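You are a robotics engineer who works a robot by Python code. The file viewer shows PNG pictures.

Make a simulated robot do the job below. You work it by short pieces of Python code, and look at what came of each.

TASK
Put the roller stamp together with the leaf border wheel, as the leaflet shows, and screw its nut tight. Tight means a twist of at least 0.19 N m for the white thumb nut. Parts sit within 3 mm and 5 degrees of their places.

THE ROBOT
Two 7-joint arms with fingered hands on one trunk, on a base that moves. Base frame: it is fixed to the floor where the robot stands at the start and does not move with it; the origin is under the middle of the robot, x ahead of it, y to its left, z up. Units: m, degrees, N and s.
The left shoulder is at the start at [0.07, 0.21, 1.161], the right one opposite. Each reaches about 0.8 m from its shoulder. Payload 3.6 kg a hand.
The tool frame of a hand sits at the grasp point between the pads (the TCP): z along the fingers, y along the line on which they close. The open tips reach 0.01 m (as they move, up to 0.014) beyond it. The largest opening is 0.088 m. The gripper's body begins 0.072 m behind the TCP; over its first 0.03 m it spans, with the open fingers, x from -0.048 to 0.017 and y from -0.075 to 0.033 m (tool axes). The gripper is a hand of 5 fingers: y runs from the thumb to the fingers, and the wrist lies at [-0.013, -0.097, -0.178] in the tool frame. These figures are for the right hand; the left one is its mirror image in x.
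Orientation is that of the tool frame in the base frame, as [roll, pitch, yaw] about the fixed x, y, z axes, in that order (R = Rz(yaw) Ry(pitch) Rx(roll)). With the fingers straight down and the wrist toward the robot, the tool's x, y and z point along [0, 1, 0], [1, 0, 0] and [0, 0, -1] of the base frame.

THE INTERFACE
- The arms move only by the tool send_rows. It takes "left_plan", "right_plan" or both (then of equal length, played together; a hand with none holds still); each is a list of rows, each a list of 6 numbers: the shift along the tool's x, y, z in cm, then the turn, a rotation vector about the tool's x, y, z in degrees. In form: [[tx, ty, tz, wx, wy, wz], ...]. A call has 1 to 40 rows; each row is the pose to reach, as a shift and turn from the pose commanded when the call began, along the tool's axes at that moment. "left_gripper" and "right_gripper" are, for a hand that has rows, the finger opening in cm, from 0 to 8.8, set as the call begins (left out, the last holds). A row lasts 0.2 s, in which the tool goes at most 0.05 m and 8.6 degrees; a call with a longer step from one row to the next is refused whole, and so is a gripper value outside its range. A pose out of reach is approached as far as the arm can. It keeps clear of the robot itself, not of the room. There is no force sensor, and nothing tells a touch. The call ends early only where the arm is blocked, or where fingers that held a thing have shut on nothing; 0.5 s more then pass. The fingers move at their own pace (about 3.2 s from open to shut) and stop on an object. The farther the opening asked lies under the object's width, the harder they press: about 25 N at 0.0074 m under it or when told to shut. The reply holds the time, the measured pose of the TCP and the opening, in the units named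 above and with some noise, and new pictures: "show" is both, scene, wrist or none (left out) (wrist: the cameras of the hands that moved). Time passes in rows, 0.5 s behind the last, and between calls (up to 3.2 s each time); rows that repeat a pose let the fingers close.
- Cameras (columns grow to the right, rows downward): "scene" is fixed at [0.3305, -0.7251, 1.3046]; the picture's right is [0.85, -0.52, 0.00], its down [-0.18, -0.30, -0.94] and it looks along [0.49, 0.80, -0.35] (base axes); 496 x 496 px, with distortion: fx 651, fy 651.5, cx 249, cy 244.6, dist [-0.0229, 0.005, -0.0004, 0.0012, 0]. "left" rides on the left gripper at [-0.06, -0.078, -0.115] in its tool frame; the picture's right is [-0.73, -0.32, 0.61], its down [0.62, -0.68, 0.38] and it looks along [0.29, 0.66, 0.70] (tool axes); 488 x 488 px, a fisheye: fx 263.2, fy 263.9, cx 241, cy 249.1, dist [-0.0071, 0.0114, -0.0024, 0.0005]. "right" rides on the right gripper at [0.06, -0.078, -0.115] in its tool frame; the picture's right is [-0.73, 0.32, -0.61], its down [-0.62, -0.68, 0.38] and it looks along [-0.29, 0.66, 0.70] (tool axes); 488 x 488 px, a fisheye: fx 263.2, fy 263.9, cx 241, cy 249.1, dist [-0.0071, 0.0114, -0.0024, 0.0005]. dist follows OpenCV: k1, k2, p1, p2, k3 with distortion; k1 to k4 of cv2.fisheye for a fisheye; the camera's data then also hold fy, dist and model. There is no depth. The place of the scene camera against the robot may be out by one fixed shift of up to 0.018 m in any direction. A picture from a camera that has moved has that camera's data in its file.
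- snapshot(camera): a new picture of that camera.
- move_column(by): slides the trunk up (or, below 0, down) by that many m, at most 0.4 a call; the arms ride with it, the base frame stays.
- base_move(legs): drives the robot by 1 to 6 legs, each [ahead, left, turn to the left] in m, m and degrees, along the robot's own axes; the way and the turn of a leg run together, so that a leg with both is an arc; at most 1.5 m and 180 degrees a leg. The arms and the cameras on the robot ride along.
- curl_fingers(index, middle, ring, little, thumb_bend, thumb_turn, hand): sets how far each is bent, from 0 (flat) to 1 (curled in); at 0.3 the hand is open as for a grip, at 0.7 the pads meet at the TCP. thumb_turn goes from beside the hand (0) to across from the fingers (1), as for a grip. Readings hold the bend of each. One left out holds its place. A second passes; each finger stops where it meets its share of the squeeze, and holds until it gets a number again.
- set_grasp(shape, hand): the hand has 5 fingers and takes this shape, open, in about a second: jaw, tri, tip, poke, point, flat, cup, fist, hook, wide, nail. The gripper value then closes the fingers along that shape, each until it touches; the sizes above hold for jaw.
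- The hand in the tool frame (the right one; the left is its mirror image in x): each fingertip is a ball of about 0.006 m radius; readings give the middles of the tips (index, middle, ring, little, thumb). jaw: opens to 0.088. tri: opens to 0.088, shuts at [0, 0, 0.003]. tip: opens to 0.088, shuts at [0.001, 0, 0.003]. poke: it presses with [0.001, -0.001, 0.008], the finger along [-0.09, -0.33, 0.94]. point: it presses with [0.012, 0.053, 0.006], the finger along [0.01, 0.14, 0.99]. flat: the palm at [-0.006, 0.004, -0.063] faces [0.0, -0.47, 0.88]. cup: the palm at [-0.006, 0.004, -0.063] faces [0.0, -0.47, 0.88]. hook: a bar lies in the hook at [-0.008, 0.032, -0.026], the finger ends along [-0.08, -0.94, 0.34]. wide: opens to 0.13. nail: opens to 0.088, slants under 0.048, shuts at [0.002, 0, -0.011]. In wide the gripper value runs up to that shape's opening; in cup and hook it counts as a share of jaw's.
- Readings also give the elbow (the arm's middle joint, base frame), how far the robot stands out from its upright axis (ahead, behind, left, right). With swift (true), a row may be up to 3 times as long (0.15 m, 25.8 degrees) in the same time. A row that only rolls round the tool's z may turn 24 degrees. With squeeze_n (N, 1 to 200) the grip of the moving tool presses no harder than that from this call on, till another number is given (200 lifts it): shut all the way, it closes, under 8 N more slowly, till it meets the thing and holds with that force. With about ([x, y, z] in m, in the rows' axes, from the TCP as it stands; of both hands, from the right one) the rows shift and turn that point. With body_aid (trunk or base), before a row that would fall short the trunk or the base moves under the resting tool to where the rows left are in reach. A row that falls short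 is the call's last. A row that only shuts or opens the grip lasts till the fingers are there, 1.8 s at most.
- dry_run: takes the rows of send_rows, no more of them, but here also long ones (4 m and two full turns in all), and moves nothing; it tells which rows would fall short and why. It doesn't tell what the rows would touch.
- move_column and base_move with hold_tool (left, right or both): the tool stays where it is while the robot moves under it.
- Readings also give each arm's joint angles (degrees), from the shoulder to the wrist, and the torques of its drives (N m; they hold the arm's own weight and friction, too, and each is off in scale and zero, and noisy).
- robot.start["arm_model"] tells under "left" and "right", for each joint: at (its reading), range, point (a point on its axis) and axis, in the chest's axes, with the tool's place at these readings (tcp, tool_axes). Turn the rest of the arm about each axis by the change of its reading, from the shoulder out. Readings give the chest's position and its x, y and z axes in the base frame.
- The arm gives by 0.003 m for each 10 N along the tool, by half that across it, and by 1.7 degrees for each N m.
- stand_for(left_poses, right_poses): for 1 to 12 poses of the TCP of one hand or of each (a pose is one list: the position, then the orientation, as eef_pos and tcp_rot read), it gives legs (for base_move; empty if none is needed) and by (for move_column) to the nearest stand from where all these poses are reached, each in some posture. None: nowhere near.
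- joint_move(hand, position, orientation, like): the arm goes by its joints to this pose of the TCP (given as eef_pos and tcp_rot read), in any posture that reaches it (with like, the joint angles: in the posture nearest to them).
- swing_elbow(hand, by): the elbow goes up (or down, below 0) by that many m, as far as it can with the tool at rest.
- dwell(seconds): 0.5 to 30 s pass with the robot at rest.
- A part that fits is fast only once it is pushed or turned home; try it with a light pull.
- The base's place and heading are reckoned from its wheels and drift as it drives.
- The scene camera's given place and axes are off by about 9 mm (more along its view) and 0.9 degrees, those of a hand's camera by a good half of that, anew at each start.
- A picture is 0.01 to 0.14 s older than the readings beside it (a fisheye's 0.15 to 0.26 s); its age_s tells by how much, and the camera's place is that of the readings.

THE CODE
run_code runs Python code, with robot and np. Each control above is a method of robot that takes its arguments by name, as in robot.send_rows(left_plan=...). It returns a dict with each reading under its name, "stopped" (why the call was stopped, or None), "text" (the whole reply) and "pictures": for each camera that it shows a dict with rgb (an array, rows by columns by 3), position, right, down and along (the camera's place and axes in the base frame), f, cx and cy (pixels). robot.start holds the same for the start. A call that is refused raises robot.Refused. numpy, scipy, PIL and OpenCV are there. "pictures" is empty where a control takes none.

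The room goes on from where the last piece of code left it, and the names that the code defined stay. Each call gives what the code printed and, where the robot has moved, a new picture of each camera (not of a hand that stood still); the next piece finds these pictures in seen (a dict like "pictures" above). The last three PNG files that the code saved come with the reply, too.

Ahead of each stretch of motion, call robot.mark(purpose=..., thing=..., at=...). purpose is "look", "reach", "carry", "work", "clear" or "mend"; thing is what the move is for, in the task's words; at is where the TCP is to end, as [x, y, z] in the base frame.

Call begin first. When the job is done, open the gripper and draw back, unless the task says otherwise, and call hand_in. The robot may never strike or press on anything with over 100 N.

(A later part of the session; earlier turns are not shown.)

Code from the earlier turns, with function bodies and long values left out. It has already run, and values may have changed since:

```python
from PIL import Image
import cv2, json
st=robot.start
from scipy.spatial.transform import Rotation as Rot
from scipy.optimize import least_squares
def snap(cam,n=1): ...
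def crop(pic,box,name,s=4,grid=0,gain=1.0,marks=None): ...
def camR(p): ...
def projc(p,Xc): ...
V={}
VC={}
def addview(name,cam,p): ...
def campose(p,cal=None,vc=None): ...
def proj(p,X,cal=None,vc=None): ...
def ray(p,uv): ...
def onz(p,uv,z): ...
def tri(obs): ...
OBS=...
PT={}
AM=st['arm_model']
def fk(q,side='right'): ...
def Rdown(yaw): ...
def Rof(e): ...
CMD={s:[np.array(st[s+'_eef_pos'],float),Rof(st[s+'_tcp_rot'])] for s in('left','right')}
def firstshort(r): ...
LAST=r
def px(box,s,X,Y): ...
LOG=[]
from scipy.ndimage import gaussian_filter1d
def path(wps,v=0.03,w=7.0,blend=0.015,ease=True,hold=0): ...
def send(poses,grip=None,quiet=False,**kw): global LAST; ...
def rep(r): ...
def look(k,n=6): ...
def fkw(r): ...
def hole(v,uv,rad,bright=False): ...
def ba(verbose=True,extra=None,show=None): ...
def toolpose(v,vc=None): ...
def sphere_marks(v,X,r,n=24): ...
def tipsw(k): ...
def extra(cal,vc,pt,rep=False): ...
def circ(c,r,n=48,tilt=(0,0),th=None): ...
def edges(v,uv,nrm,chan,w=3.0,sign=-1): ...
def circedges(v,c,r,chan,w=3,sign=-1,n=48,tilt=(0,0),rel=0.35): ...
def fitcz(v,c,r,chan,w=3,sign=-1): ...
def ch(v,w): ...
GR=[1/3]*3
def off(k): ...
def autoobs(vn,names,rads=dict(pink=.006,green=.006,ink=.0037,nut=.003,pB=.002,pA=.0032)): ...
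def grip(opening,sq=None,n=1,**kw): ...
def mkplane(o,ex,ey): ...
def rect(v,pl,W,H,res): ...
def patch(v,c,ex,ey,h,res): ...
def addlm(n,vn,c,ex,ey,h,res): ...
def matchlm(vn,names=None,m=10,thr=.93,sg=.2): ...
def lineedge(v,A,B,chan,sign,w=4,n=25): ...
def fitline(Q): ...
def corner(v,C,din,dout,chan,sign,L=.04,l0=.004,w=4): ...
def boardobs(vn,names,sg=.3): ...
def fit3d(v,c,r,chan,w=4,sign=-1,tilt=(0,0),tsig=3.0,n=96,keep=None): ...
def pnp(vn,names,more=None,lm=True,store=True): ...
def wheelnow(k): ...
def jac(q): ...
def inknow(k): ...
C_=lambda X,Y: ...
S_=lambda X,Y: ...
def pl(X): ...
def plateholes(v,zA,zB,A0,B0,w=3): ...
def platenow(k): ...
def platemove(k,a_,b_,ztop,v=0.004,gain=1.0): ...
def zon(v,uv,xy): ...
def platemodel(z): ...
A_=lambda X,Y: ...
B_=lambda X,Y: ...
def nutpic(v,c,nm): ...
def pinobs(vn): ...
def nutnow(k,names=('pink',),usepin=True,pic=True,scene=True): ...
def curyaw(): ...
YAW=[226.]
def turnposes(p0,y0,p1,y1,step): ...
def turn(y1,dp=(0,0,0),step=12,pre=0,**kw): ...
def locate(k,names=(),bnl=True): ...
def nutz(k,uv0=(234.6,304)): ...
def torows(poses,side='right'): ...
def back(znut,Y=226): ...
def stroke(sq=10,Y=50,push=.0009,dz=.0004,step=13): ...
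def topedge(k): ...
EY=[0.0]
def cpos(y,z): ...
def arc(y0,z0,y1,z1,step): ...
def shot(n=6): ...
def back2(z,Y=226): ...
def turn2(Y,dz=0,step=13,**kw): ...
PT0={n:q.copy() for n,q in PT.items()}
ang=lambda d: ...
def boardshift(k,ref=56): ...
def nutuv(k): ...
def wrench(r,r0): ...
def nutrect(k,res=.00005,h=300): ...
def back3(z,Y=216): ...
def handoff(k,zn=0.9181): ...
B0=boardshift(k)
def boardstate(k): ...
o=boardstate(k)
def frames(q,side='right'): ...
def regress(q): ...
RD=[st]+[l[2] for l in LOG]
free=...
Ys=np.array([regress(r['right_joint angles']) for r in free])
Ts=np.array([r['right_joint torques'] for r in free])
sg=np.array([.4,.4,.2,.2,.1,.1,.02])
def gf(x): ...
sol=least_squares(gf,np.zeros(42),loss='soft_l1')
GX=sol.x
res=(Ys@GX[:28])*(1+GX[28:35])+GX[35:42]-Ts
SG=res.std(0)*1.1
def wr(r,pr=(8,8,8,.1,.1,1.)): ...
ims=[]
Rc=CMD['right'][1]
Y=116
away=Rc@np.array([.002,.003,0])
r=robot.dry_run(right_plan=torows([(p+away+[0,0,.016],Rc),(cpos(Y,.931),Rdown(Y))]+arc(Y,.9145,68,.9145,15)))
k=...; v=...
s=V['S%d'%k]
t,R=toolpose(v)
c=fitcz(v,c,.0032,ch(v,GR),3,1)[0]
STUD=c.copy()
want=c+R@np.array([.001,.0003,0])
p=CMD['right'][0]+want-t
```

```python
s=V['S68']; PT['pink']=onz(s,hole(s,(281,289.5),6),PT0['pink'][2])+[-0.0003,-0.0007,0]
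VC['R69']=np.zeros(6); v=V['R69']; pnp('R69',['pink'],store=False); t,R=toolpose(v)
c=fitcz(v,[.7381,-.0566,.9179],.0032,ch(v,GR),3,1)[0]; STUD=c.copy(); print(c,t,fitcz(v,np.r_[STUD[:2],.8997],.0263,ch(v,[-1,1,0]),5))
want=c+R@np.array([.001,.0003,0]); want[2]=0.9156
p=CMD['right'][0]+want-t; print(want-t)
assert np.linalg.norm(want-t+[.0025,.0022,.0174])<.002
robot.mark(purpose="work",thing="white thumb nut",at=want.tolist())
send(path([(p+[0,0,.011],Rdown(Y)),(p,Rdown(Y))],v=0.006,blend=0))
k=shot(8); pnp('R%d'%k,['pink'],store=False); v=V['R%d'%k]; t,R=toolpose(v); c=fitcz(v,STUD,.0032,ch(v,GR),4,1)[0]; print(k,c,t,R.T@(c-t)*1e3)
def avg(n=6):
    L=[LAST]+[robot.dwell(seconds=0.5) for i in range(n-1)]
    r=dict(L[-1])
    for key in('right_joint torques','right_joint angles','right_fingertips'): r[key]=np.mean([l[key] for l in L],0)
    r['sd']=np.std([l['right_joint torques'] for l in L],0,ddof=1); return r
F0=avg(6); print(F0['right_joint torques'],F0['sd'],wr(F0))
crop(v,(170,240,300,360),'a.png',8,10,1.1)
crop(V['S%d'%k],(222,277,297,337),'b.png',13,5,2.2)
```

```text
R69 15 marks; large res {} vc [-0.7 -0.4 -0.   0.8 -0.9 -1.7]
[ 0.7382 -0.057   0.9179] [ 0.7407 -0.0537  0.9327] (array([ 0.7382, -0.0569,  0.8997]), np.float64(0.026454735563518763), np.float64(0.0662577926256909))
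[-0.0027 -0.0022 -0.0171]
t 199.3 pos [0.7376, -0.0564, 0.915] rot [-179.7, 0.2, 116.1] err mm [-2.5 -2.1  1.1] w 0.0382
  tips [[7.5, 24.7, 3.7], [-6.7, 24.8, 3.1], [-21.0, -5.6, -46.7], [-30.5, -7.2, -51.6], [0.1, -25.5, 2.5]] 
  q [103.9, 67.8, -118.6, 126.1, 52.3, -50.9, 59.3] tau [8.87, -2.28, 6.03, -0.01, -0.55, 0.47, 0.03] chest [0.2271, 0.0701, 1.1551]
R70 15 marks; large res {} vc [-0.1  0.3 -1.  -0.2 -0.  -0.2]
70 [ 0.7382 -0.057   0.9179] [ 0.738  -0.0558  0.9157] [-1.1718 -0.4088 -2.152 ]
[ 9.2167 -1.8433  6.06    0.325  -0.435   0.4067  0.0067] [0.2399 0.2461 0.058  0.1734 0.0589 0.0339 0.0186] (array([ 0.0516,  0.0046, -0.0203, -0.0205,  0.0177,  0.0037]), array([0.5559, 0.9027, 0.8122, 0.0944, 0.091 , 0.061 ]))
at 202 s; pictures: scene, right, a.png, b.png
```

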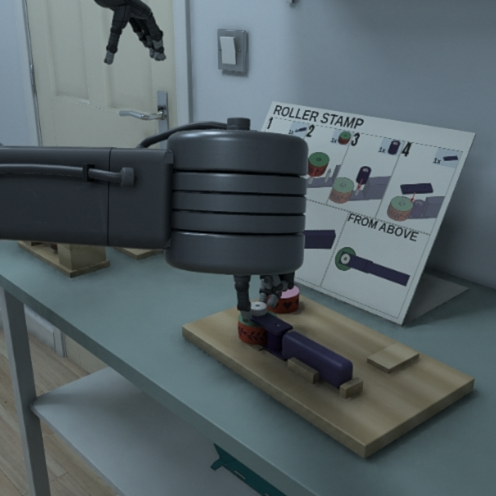

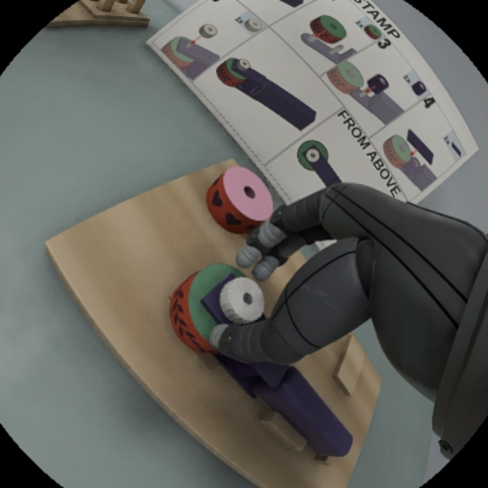

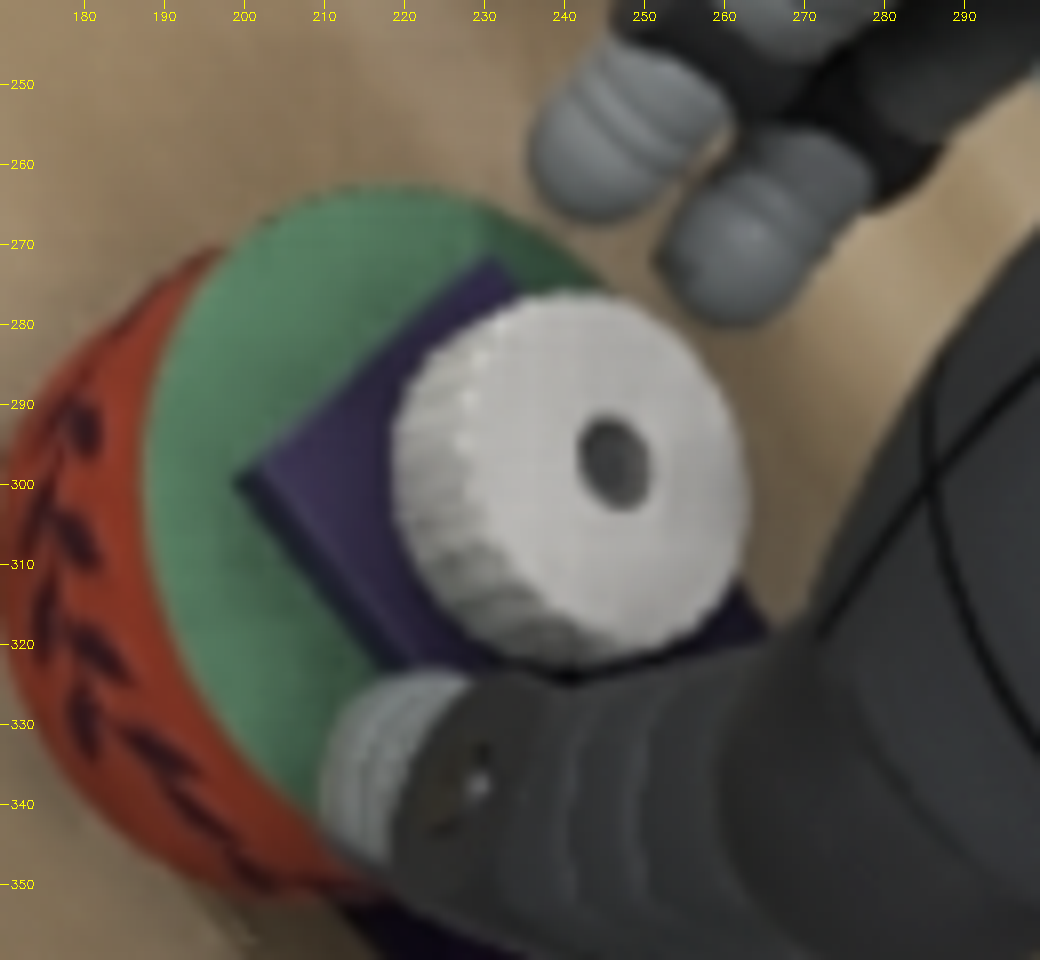

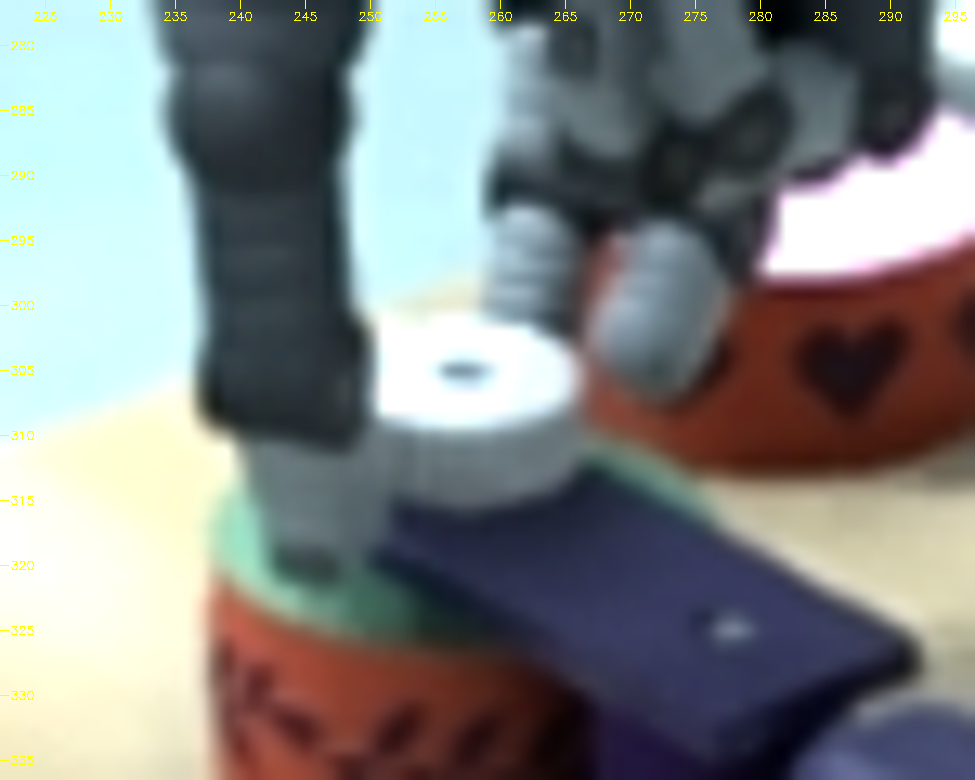

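```python
def knurl(k):
    vn='R%d'%k; v=V[vn]; t,R=toolpose(v); c=fitcz(v,STUD,.0032,ch(v,GR),5,1)[0]; c=fitcz(v,c,.0032,ch(v,GR),2,1)[0]
    th=np.radians(np.arange(60,240,.25)); rows=[]
    g=v['rgb'].astype(np.float32).mean(2)
    for rr,dz_ in [(r_,0) for r_ in np.arange(.009,.012,.0001)]+[(.012,d) for d in np.arange(0,.009,.0001)]:
        uv=proj(v,circ(c-[0,0,dz_],rr,th=th)).astype(np.float32); rows.append(cv2.remap(g,uv[None,:,0],uv[None,:,1],cv2.INTER_CUBIC)[0])
    I=np.array(rows); Hh=I/gaussian_filter1d(I,30,axis=1)-1
    im=np.clip(128+Hh*900,0,255).astype(np.uint8); im=cv2.cvtColor(cv2.resize(im,None,fx=1.6,fy=1.2),cv2.COLOR_GRAY2RGB)
    for a in range(60,240,15): cv2.line(im,(int((a-60)*6.4),0),(int((a-60)*6.4),12),(255,255,0),1)
    cv2.putText(im,str(k),(5,30),0,.7,(255,0,0),2)
    return im,c,R.T@(c-t)*1e3,Hh
KN={}
def status(n=5):
    k=shot(10); pnp('R%d'%k,['pink'],store=False); im,c,ct,Hh=knurl(k); KN[k]=(im,Hh)
    Fa=avg(n); x,e=wr(Fa)
    print(k,'yaw',YAW[0],'nut',c,'in tool',ct.round(1),'F',x[:3].round(1),'M',x[3:].round(3),'j7',Fa['right_joint torques'][6].round(3),'board',(boardshift(k)-B0).tolist())
    Image.fromarray(np.vstack([q[0] for q in KN.values()])).save('c.png')
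    crop(V['R%d'%k],(170,240,300,360),'a.png',8,10,1.1); crop(V['S%d'%k],(222,277,297,337),'b.png',13,5,2.2)
    return x,ct
KN[70]=knurl(70)[::3]; B0=boardshift(70)
def twist(d,dt=(0,0,0),piv=(-.0012,0,0)):
    p0,R0_=CMD['right']; pv=p0+R0_@np.array(piv); n=int(np.ceil(abs(d)/4)); ps=[]
    for i in range(1,n+1):
        Rn=Rdown(YAW[0]-d*i/n); ps.append((pv-Rn@np.array(piv)+Rn@np.array(dt)*i/n,Rn))
    YAW[0]-=d; return send(ps)
r=grip(0,20)
x,ct=status(2)
if 0.012<r['right_width']<0.022 and np.abs(ct[:2]).max()<3.5:
    twist(12,(0.0003,0,0.0006)); x,ct=status()
```

```text
t 203.9 pos [0.738, -0.0573, 0.9159] rot [-179.9, 0.2, 115.9] err mm [-2.1 -3.   2. ] w 0.0161
  tips [[7.7, 13.8, 4.0], [-8.1, 11.6, 2.9], [-19.4, -6.5, -50.1], [-29.9, -6.7, -55.7], [1.3, -16.9, 2.0]] 
  q [103.9, 67.8, -118.5, 126.2, 52.1, -50.9, 59.5] tau [8.29, -2.6, 5.34, 1.3, 0.08, 0.44, -0.04] chest [0.2271, 0.0699, 1.1551]
R71 15 marks; large res {} vc [ 0.6 -0.6 -0.2 -0.3 -0.  -0. ]
71 yaw 116 nut [ 0.7389 -0.057   0.9179] in tool [-1.1 -0.4 -2.4] F [ 1.7 -1.9  1.1] M [ 0.017  0.019 -0.069] j7 -0.03 board [[0.0, 0.0], [0.0, 0.0], [0.0, 0.0]]
t 205.6 pos [0.7374, -0.053, 0.9143] rot [179.8, 0.0, 104.3] err mm [-2.9  1.   1. ] w 0.0158
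  tips [[8.2, 13.0, 4.5], [-7.5, 13.0, 3.7], [-20.6, -3.3, -54.0], [-31.5, -4.4, -59.4], [-3.8, -16.5, 2.1]] 
  q [103.5, 65.3, -118.4, 128.1, 46.8, -59.2, 75.6] tau [7.92, -1.49, 4.82, 0.03, -0.21, -0.58, -0.03] chest [0.2262, 0.0696, 1.1539]
R72 12 marks; large res {} vc [-0.6 -0.4 -0.8 -0.1  0.2 -0.3]
72 yaw 104 nut [ 0.7394 -0.0575  0.9179] in tool [-3.3  0.5 -2.3] F [-1.2 -2.2  1.5] M [0.029 0.023 0.055] j7 -0.004 board [[0.0, 0.0], [0.0, 0.0], [0.0, 0.0]]
at 208 s; pictures: scene, right, c.png, a.png, b.png
```

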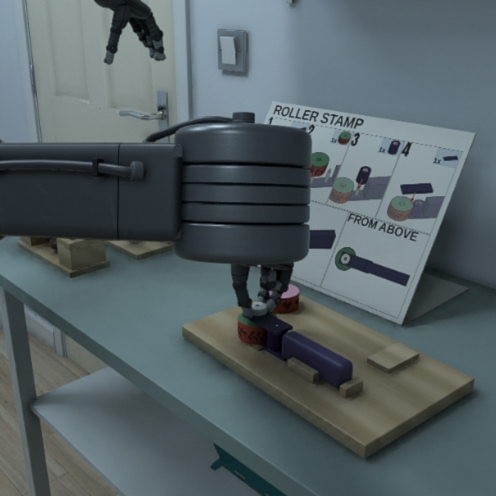

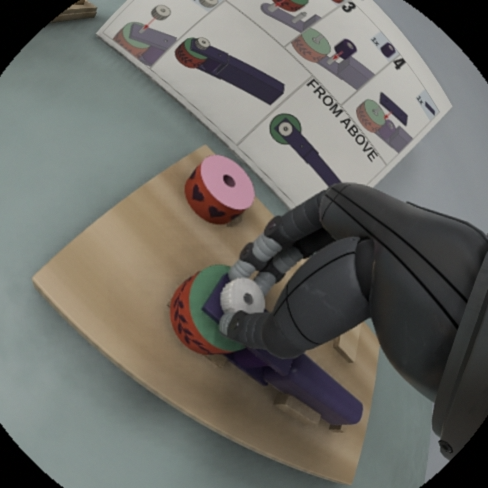

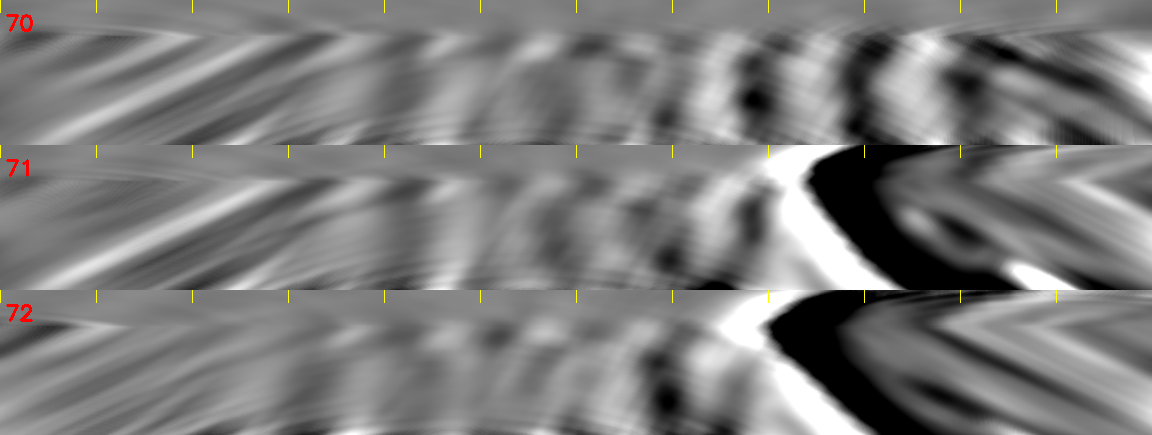

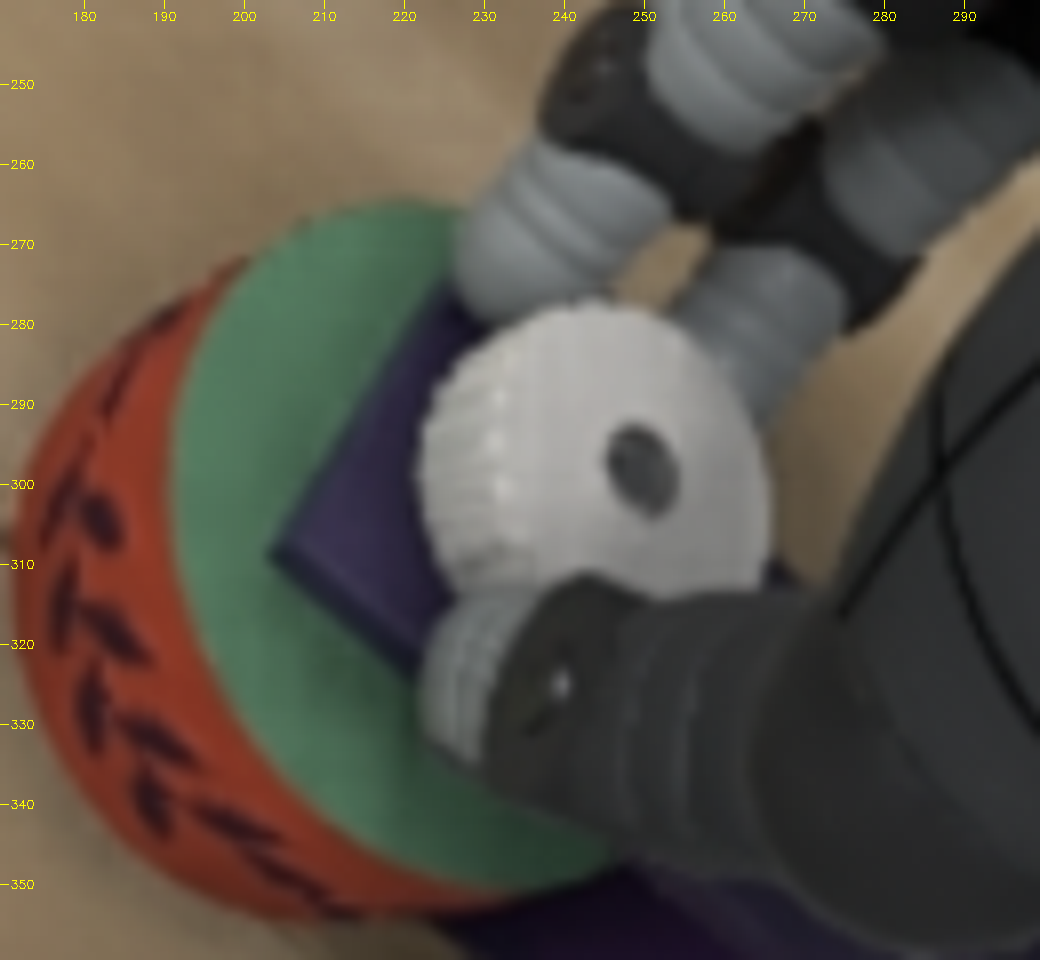

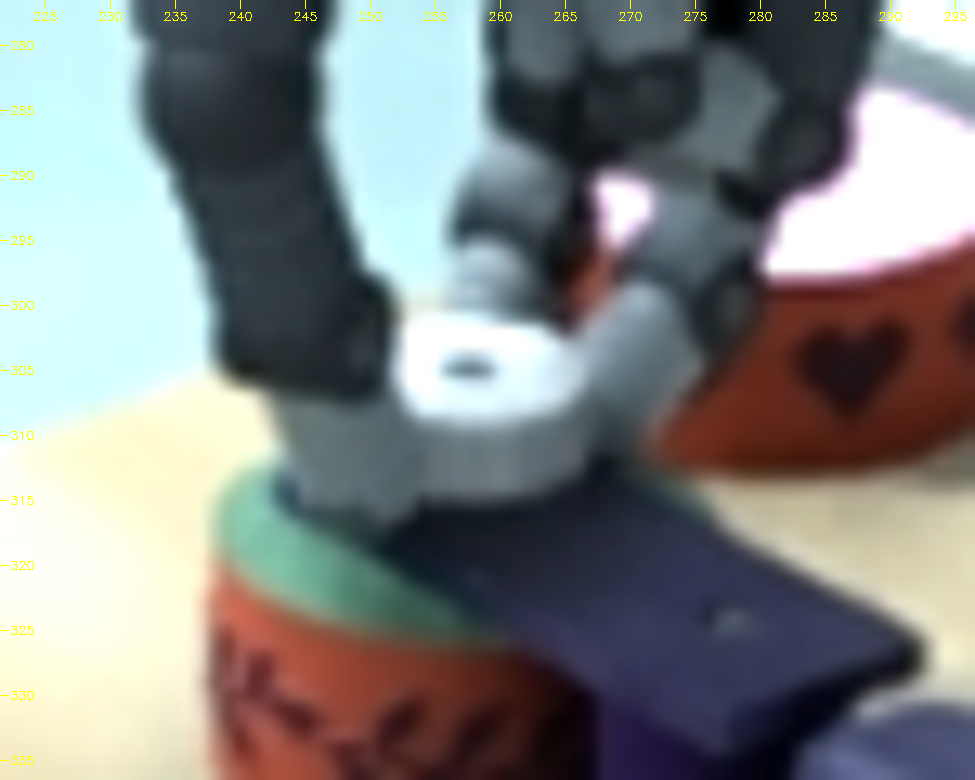

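```python
for l in LOG[-16:]:
    r=l[2]; print(r['time'],r['right_bend'],np.round(np.array(r['right_fingertips'])[[0,1,4]]*1e3,1).tolist())
print(LAST['text'])
```

```text
174.2 [0.53, 0.53, 0.95, 0.96, 0.54, 1.0] [[7.0, 25.0, 3.8], [-7.2, 24.9, 2.3], [0.3, -25.4, 3.4]]
176.0 [0.62, 0.62, 0.99, 1.0, 0.61, 1.0] [[6.5, 14.0, 3.0], [-7.5, 15.5, 3.3], [1.7, -16.0, 1.6]]
177.9 [0.63, 0.62, 1.0, 1.0, 0.61, 1.0] [[8.1, 14.2, 3.5], [-8.0, 14.7, 2.7], [-0.5, -15.7, 1.9]]
179.7 [0.62, 0.62, 1.0, 1.0, 0.62, 1.0] [[7.4, 13.5, 3.1], [-8.0, 14.7, 2.7], [0.3, -16.2, 2.1]]
181.5 [0.63, 0.62, 1.0, 1.0, 0.62, 1.0] [[7.4, 13.5, 3.1], [-8.0, 14.7, 2.7], [-1.4, -14.7, 2.2]]
183.0 [0.63, 0.61, 1.0, 1.0, 0.62, 1.0] [[7.4, 15.2, 2.8], [-6.9, 16.3, 2.5], [-1.6, -16.0, 2.6]]
188.7 [0.53, 0.52, 0.95, 0.96, 0.51, 1.0] [[7.4, 25.1, 2.6], [-6.8, 25.4, 3.1], [-0.9, -26.1, 2.0]]
188.9 [0.53, 0.52, 0.95, 0.96, 0.51, 1.0] [[7.4, 25.1, 2.6], [-6.8, 25.4, 3.1], [-0.9, -26.1, 2.0]]
191.0 [0.64, 0.64, 0.99, 1.0, 0.6, 1.0] [[6.7, 12.8, 3.2], [-7.8, 14.1, 2.8], [-0.9, -18.3, 2.3]]
192.6 [0.66, 0.62, 1.0, 1.0, 0.6, 1.0] [[8.3, 11.4, 3.4], [-8.1, 14.3, 3.9], [-5.9, -16.4, 1.5]]
194.3 [0.71, 0.71, 1.0, 1.0, 0.67, 1.0] [[6.9, 6.0, 2.5], [-8.1, 4.3, 1.9], [2.9, -2.4, -0.3]]
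195.8 [0.7, 0.72, 1.0, 1.0, 0.72, 1.0] [[7.0, 5.1, 4.1], [-7.7, -0.9, 1.6], [2.0, -4.2, 0.6]]
197.9 [0.53, 0.53, 0.95, 0.96, 0.53, 1.0] [[7.5, 24.7, 3.7], [-6.7, 24.8, 3.1], [0.1, -25.5, 2.5]]
199.3 [0.53, 0.53, 0.95, 0.96, 0.53, 1.0] [[7.5, 24.7, 3.7], [-6.7, 24.8, 3.1], [0.1, -25.5, 2.5]]
203.9 [0.62, 0.65, 0.99, 1.0, 0.59, 1.0] [[7.7, 13.8, 4.0], [-8.1, 11.6, 2.9], [1.3, -16.9, 2.0]]
205.6 [0.63, 0.64, 1.0, 1.0, 0.6, 1.0] [[8.2, 13.0, 4.5], [-7.5, 13.0, 3.7], [-3.8, -16.5, 2.1]]
time: 205.6
left_eef_pos: [0.7331, 0.3241, 1.2079]
left_tcp_rot: [-179.9, 0.0, 102.1]
left_width: 0.0878
left_shape: jaw
left_bend: [0.3, 0.3, 0.3, 0.3, 0.3, 0.97]
left_fingertips: [[-0.0053, 0.0488, 0.0019], [0.0087, 0.05, 0.0035], [0.0231, 0.0508, -0.0004], [0.0354, 0.0477, -0.016], [-0.0003, -0.0502, 0.0009]]
left_joint angles: [128.2, 38.1, -99.5, 94.2, 90.3, -81.3, 56.1]
left_joint torques: [11.54, -1.19, 4.84, -3.34, -0.18, -0.11, 0.16]
left_elbow: [0.4193, 0.494, 1.3103]
right_eef_pos: [0.7374, -0.053, 0.9143]
right_tcp_rot: [179.8, 0.0, 104.3]
right_width: 0.0158
right_shape: tri
right_bend: [0.63, 0.64, 1.0, 1.0, 0.6, 1.0]
right_fingertips: [[0.0082, 0.013, 0.0045], [-0.0075, 0.013, 0.0037], [-0.0206, -0.0033, -0.054], [-0.0315, -0.0044, -0.0594], [-0.0038, -0.0165, 0.0021]]
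right_joint angles: [103.5, 65.3, -118.4, 128.1, 46.8, -59.2, 75.6]
right_joint torques: [7.92, -1.49, 4.82, 0.03, -0.21, -0.58, -0.03]
right_elbow: [0.5396, -0.3542, 1.1799]
right joints allow a turn about the tool's z of: [110.0, -150.0]
trunk travel left (down, up): [-0.691, 0.249]
robot x, y, heading: [0.2297, 0.0701, 12.1]
stands out: [0.615, 0.267, 0.447, 0.549]
chest position: [0.2262, 0.0696, 1.1539]
chest axes: [[0.9777, 0.2101, -0.0026], [-0.2101, 0.9777, 0.0], [0.0025, 0.0006, 1.0]]
at 208 s; pictures: none, as the robot has not moved
```

```python
def curl(**kw):
    global LAST
    LAST=robot.curl_fingers(hand='right',**kw); rep(LAST); print('  bend',LAST['right_bend'],LAST['stopped'],LAST['right_shape']); return LAST
curl(thumb_turn=0.94)
x,ct=status()
```

```text
t 208.5 pos [0.739, -0.0567, 0.9148] rot [179.9, 0.1, 104.4] err mm [-1.3 -2.7  1.5] w 0.0119
  tips [[5.5, 11.1, 3.7], [-7.0, 11.4, 2.1], [-20.6, -3.3, -54.0], [-31.5, -4.4, -59.4], [12.1, -14.5, 2.0]] 
  q [103.6, 65.3, -118.4, 128.0, 46.8, -59.3, 75.4] tau [7.84, -2.28, 4.79, 1.43, 0.35, 0.08, 0.06] chest [0.227, 0.0697, 1.1557]
  bend [0.66, 0.67, 1.0, 1.0, 0.61, 0.94] None fingers
R73 12 marks; large res {} vc [-0.8 -0.4 -0.5 -0.7 -0.3  0.1]
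73 yaw 104 nut [ 0.7363 -0.0572  0.9179] in tool [-1.  -2.8 -2.7] F [ 0.8 -4.1  1.2] M [0.059 0.047 0.062] j7 0.048 board [[0.0, 0.0], [0.0, 0.0], [0.0, 0.0]]
at 211 s; pictures: scene, c.png, a.png, b.png
```

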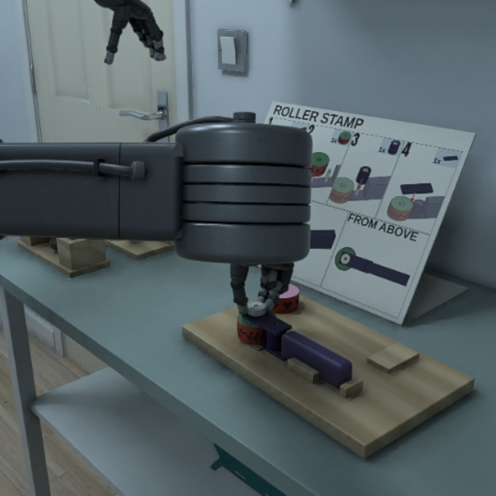

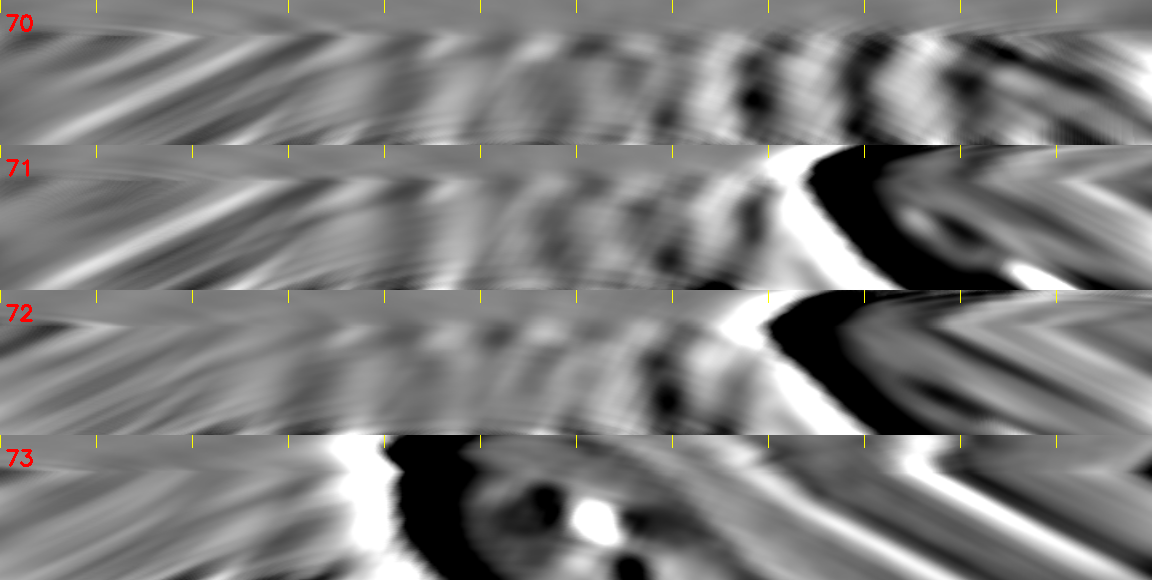

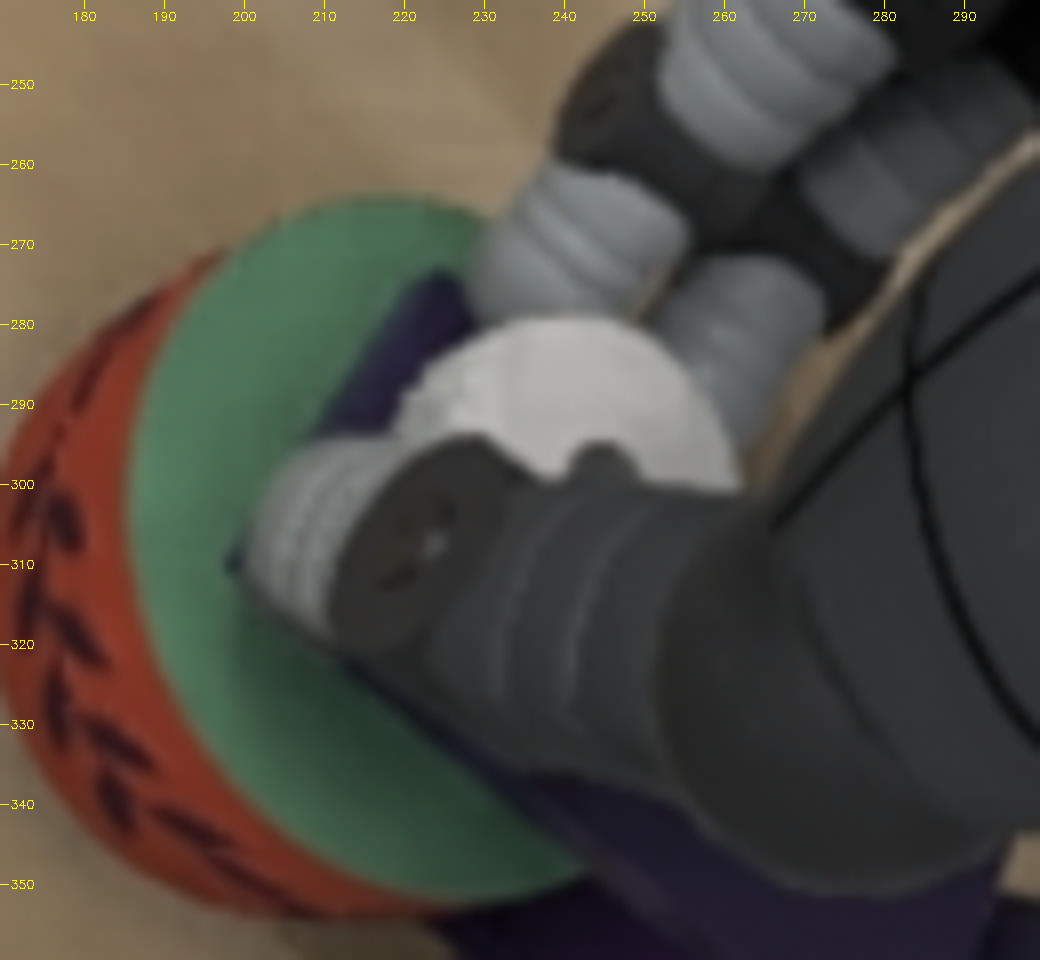

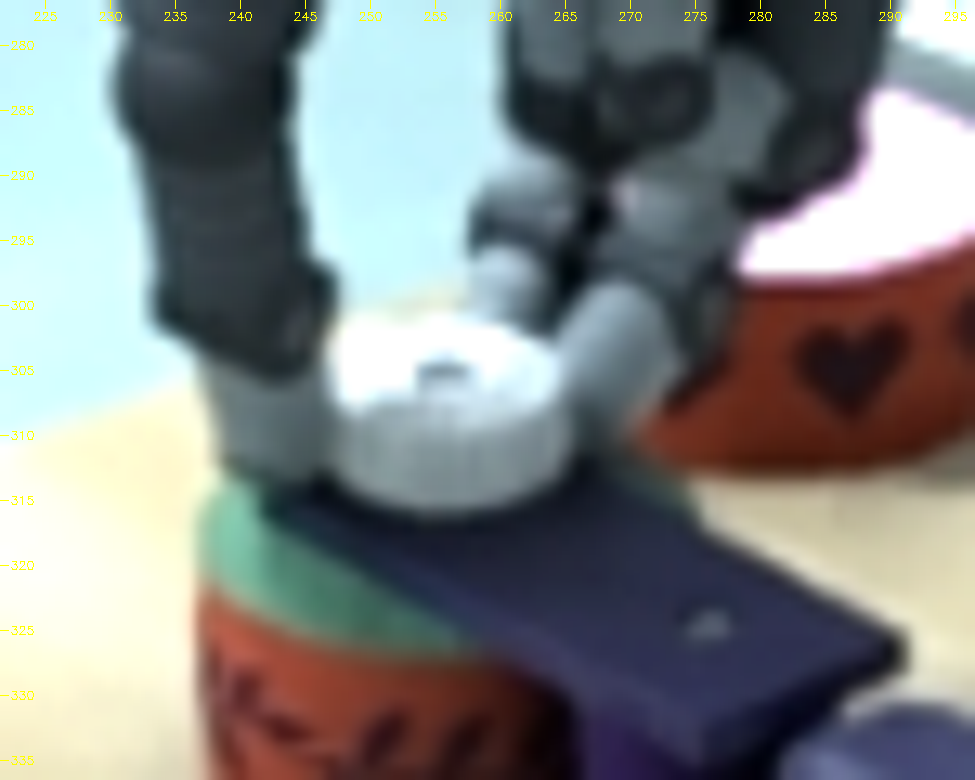

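```python
r=grip(3.6); print(r['right_shape'],r['right_bend'])
x,ct=status(6)
```

```text
t 212.4 pos [0.7373, -0.0544, 0.9144] rot [-180.0, -0.1, 104.1] err mm [-3.  -0.4  1.1] w 0.0359
  tips [[7.9, 22.9, 2.4], [-7.5, 24.2, 3.3], [-20.8, -5.8, -47.0], [-30.3, -6.0, -52.9], [-0.7, -24.7, 2.5]] 
  q [103.5, 65.2, -118.4, 128.0, 46.9, -59.3, 75.6] tau [9.44, -1.7, 5.91, 0.37, -0.55, 0.22, 0.0] chest [0.2266, 0.0697, 1.1557]
tri [0.54, 0.54, 0.96, 0.97, 0.53, 1.0]
R74 12 marks; large res {} vc [-0.5 -0.9 -0.5 -0.2  0.2 -0. ]
74 yaw 104 nut [ 0.7373 -0.0566  0.9179] in tool [-1.3 -0.8 -3.1] F [-0.1 -0.4 -0.1] M [-0.011  0.025 -0.015] j7 0.005 board [[0.25, 0.0], [0.0, 0.0], [0.0, 0.0]]
at 215 s; pictures: scene, right, c.png, a.png, b.png
```

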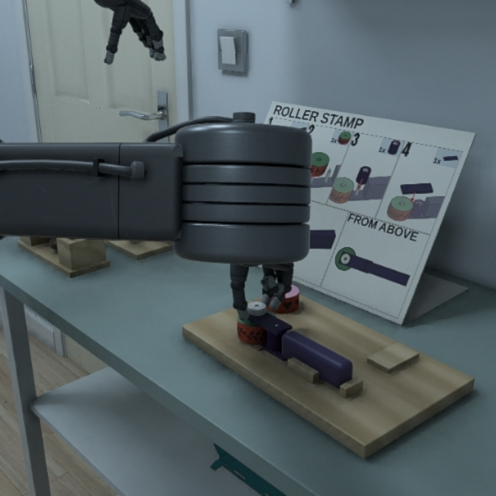

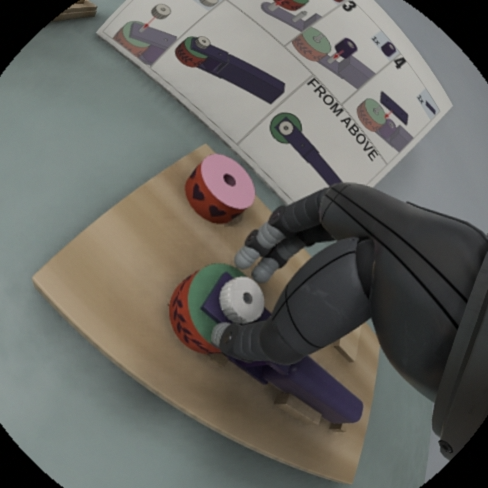

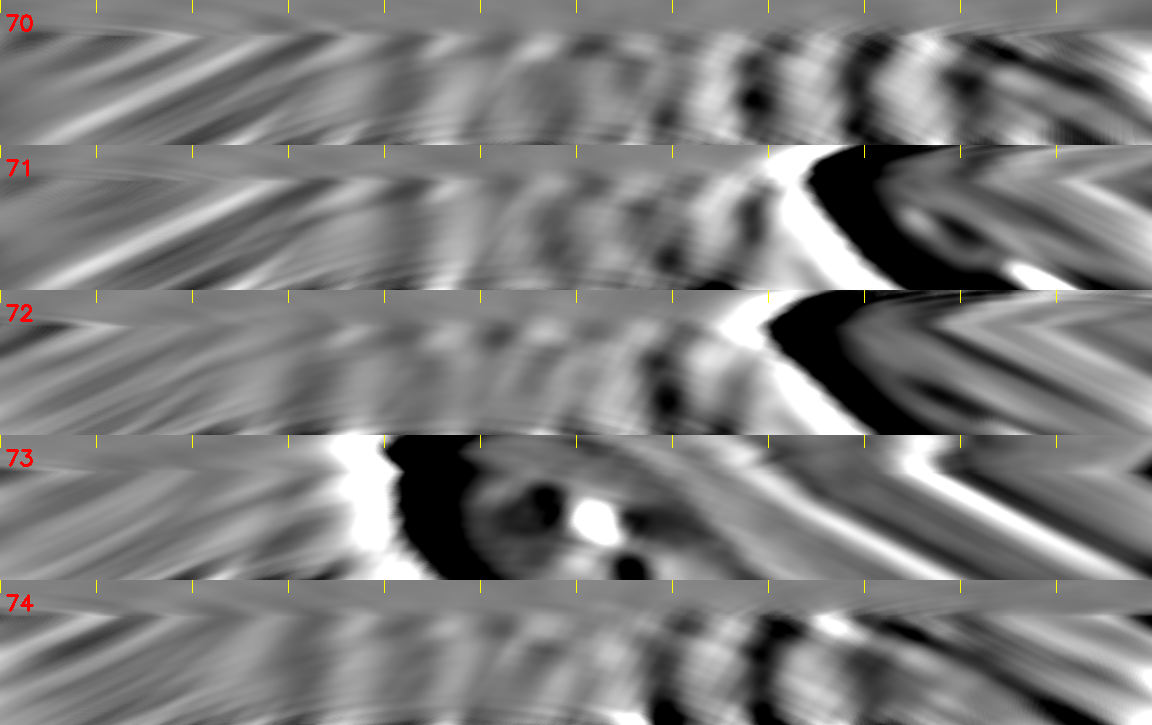

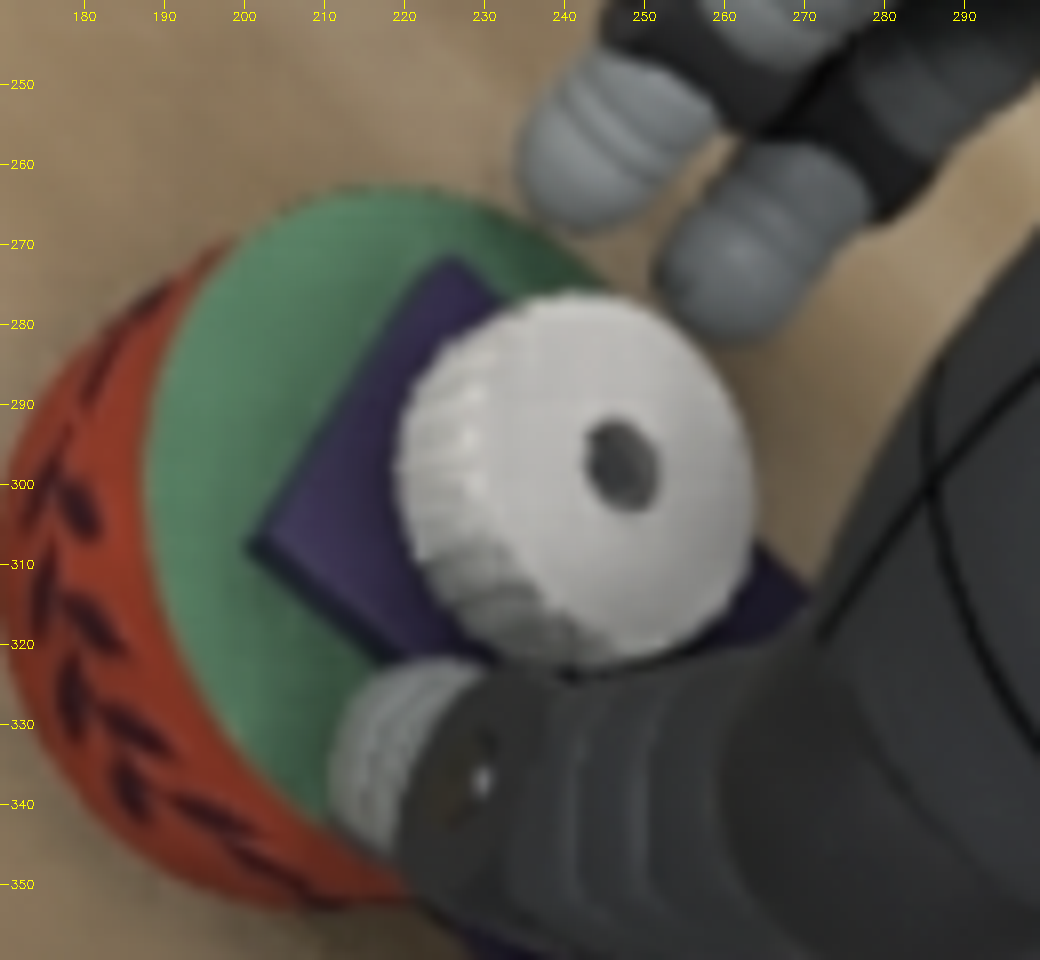

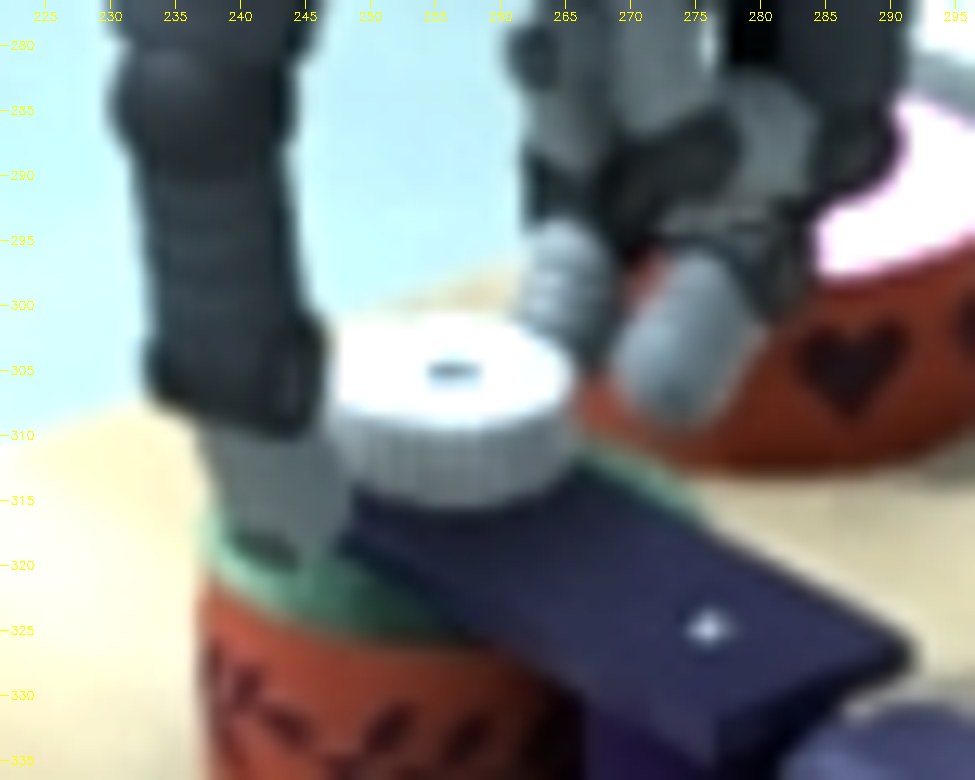

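```python
p0,R0_=CMD['right']; send([(p0+R0_@np.array([-.0013,0.0003,0]),R0_)],quiet=True)
r=grip(0,25)
KN={74:KN[74]}
x,ct=status(3)
if 0.011<r['right_width']<0.022 and np.abs(ct[:2]).max()<3.5:
    curl(thumb_turn=1.0); x,ct=status(6)
```

```text
t 217.4 pos [0.7371, -0.0575, 0.9151] rot [179.8, 0.1, 104.1] err mm [-3.8 -2.3  1.8] w 0.0123
  tips [[7.9, 13.1, 4.8], [-2.6, 13.7, 4.5], [-20.7, -6.3, -51.0], [-30.0, -7.0, -56.9], [0.8, -15.0, 3.2]] 
  q [103.6, 65.5, -118.4, 128.0, 46.8, -59.3, 75.5] tau [8.06, -2.86, 5.37, 1.57, -0.08, 0.58, 0.02] chest [0.2268, 0.0692, 1.1557]
R75 12 marks; large res {} vc [-0.7 -0.6 -0.2 -0.4  0.5 -0.4]
75 yaw 104 nut [ 0.739  -0.0563  0.9179] in tool [ 1.   0.2 -2.4] F [ 3.1 -2.2  2. ] M [ 0.016  0.027 -0.106] j7 -0.013 board [[0.0, 0.0], [0.0, 0.0], [0.0, 0.0]]
t 219.7 pos [0.738, -0.0573, 0.9171] rot [-179.8, 0.4, 104.0] err mm [-2.9 -2.1  3.8] w 0.0153
  tips [[8.9, 16.1, 4.3], [-8.1, 12.2, 3.7], [-20.8, -3.3, -54.7], [-31.3, -4.9, -59.3], [1.8, -13.6, 2.4]] 
  q [103.7, 65.2, -118.4, 127.9, 47.3, -59.8, 75.2] tau [8.4, -2.8, 5.26, 1.07, 0.16, 0.97, 0.0] chest [0.2272, 0.0688, 1.1557]
  bend [0.6, 0.65, 1.0, 1.0, 0.62, 1.0] None fingers
R76 12 marks; large res {} vc [-0.2 -0.9  0.1 -0.4  0.5 -0.2]
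76 yaw 104 nut [ 0.7414 -0.055   0.9179] in tool [ 1.2  4.1 -1.9] F [3.3 2.8 5.1] M [ 0.027  0.059 -0.118] j7 0.015 board [[0.0, 0.0], [0.0, 0.0], [0.0, 0.0]]
at 222 s; pictures: scene, right, c.png, a.png, b.png
```

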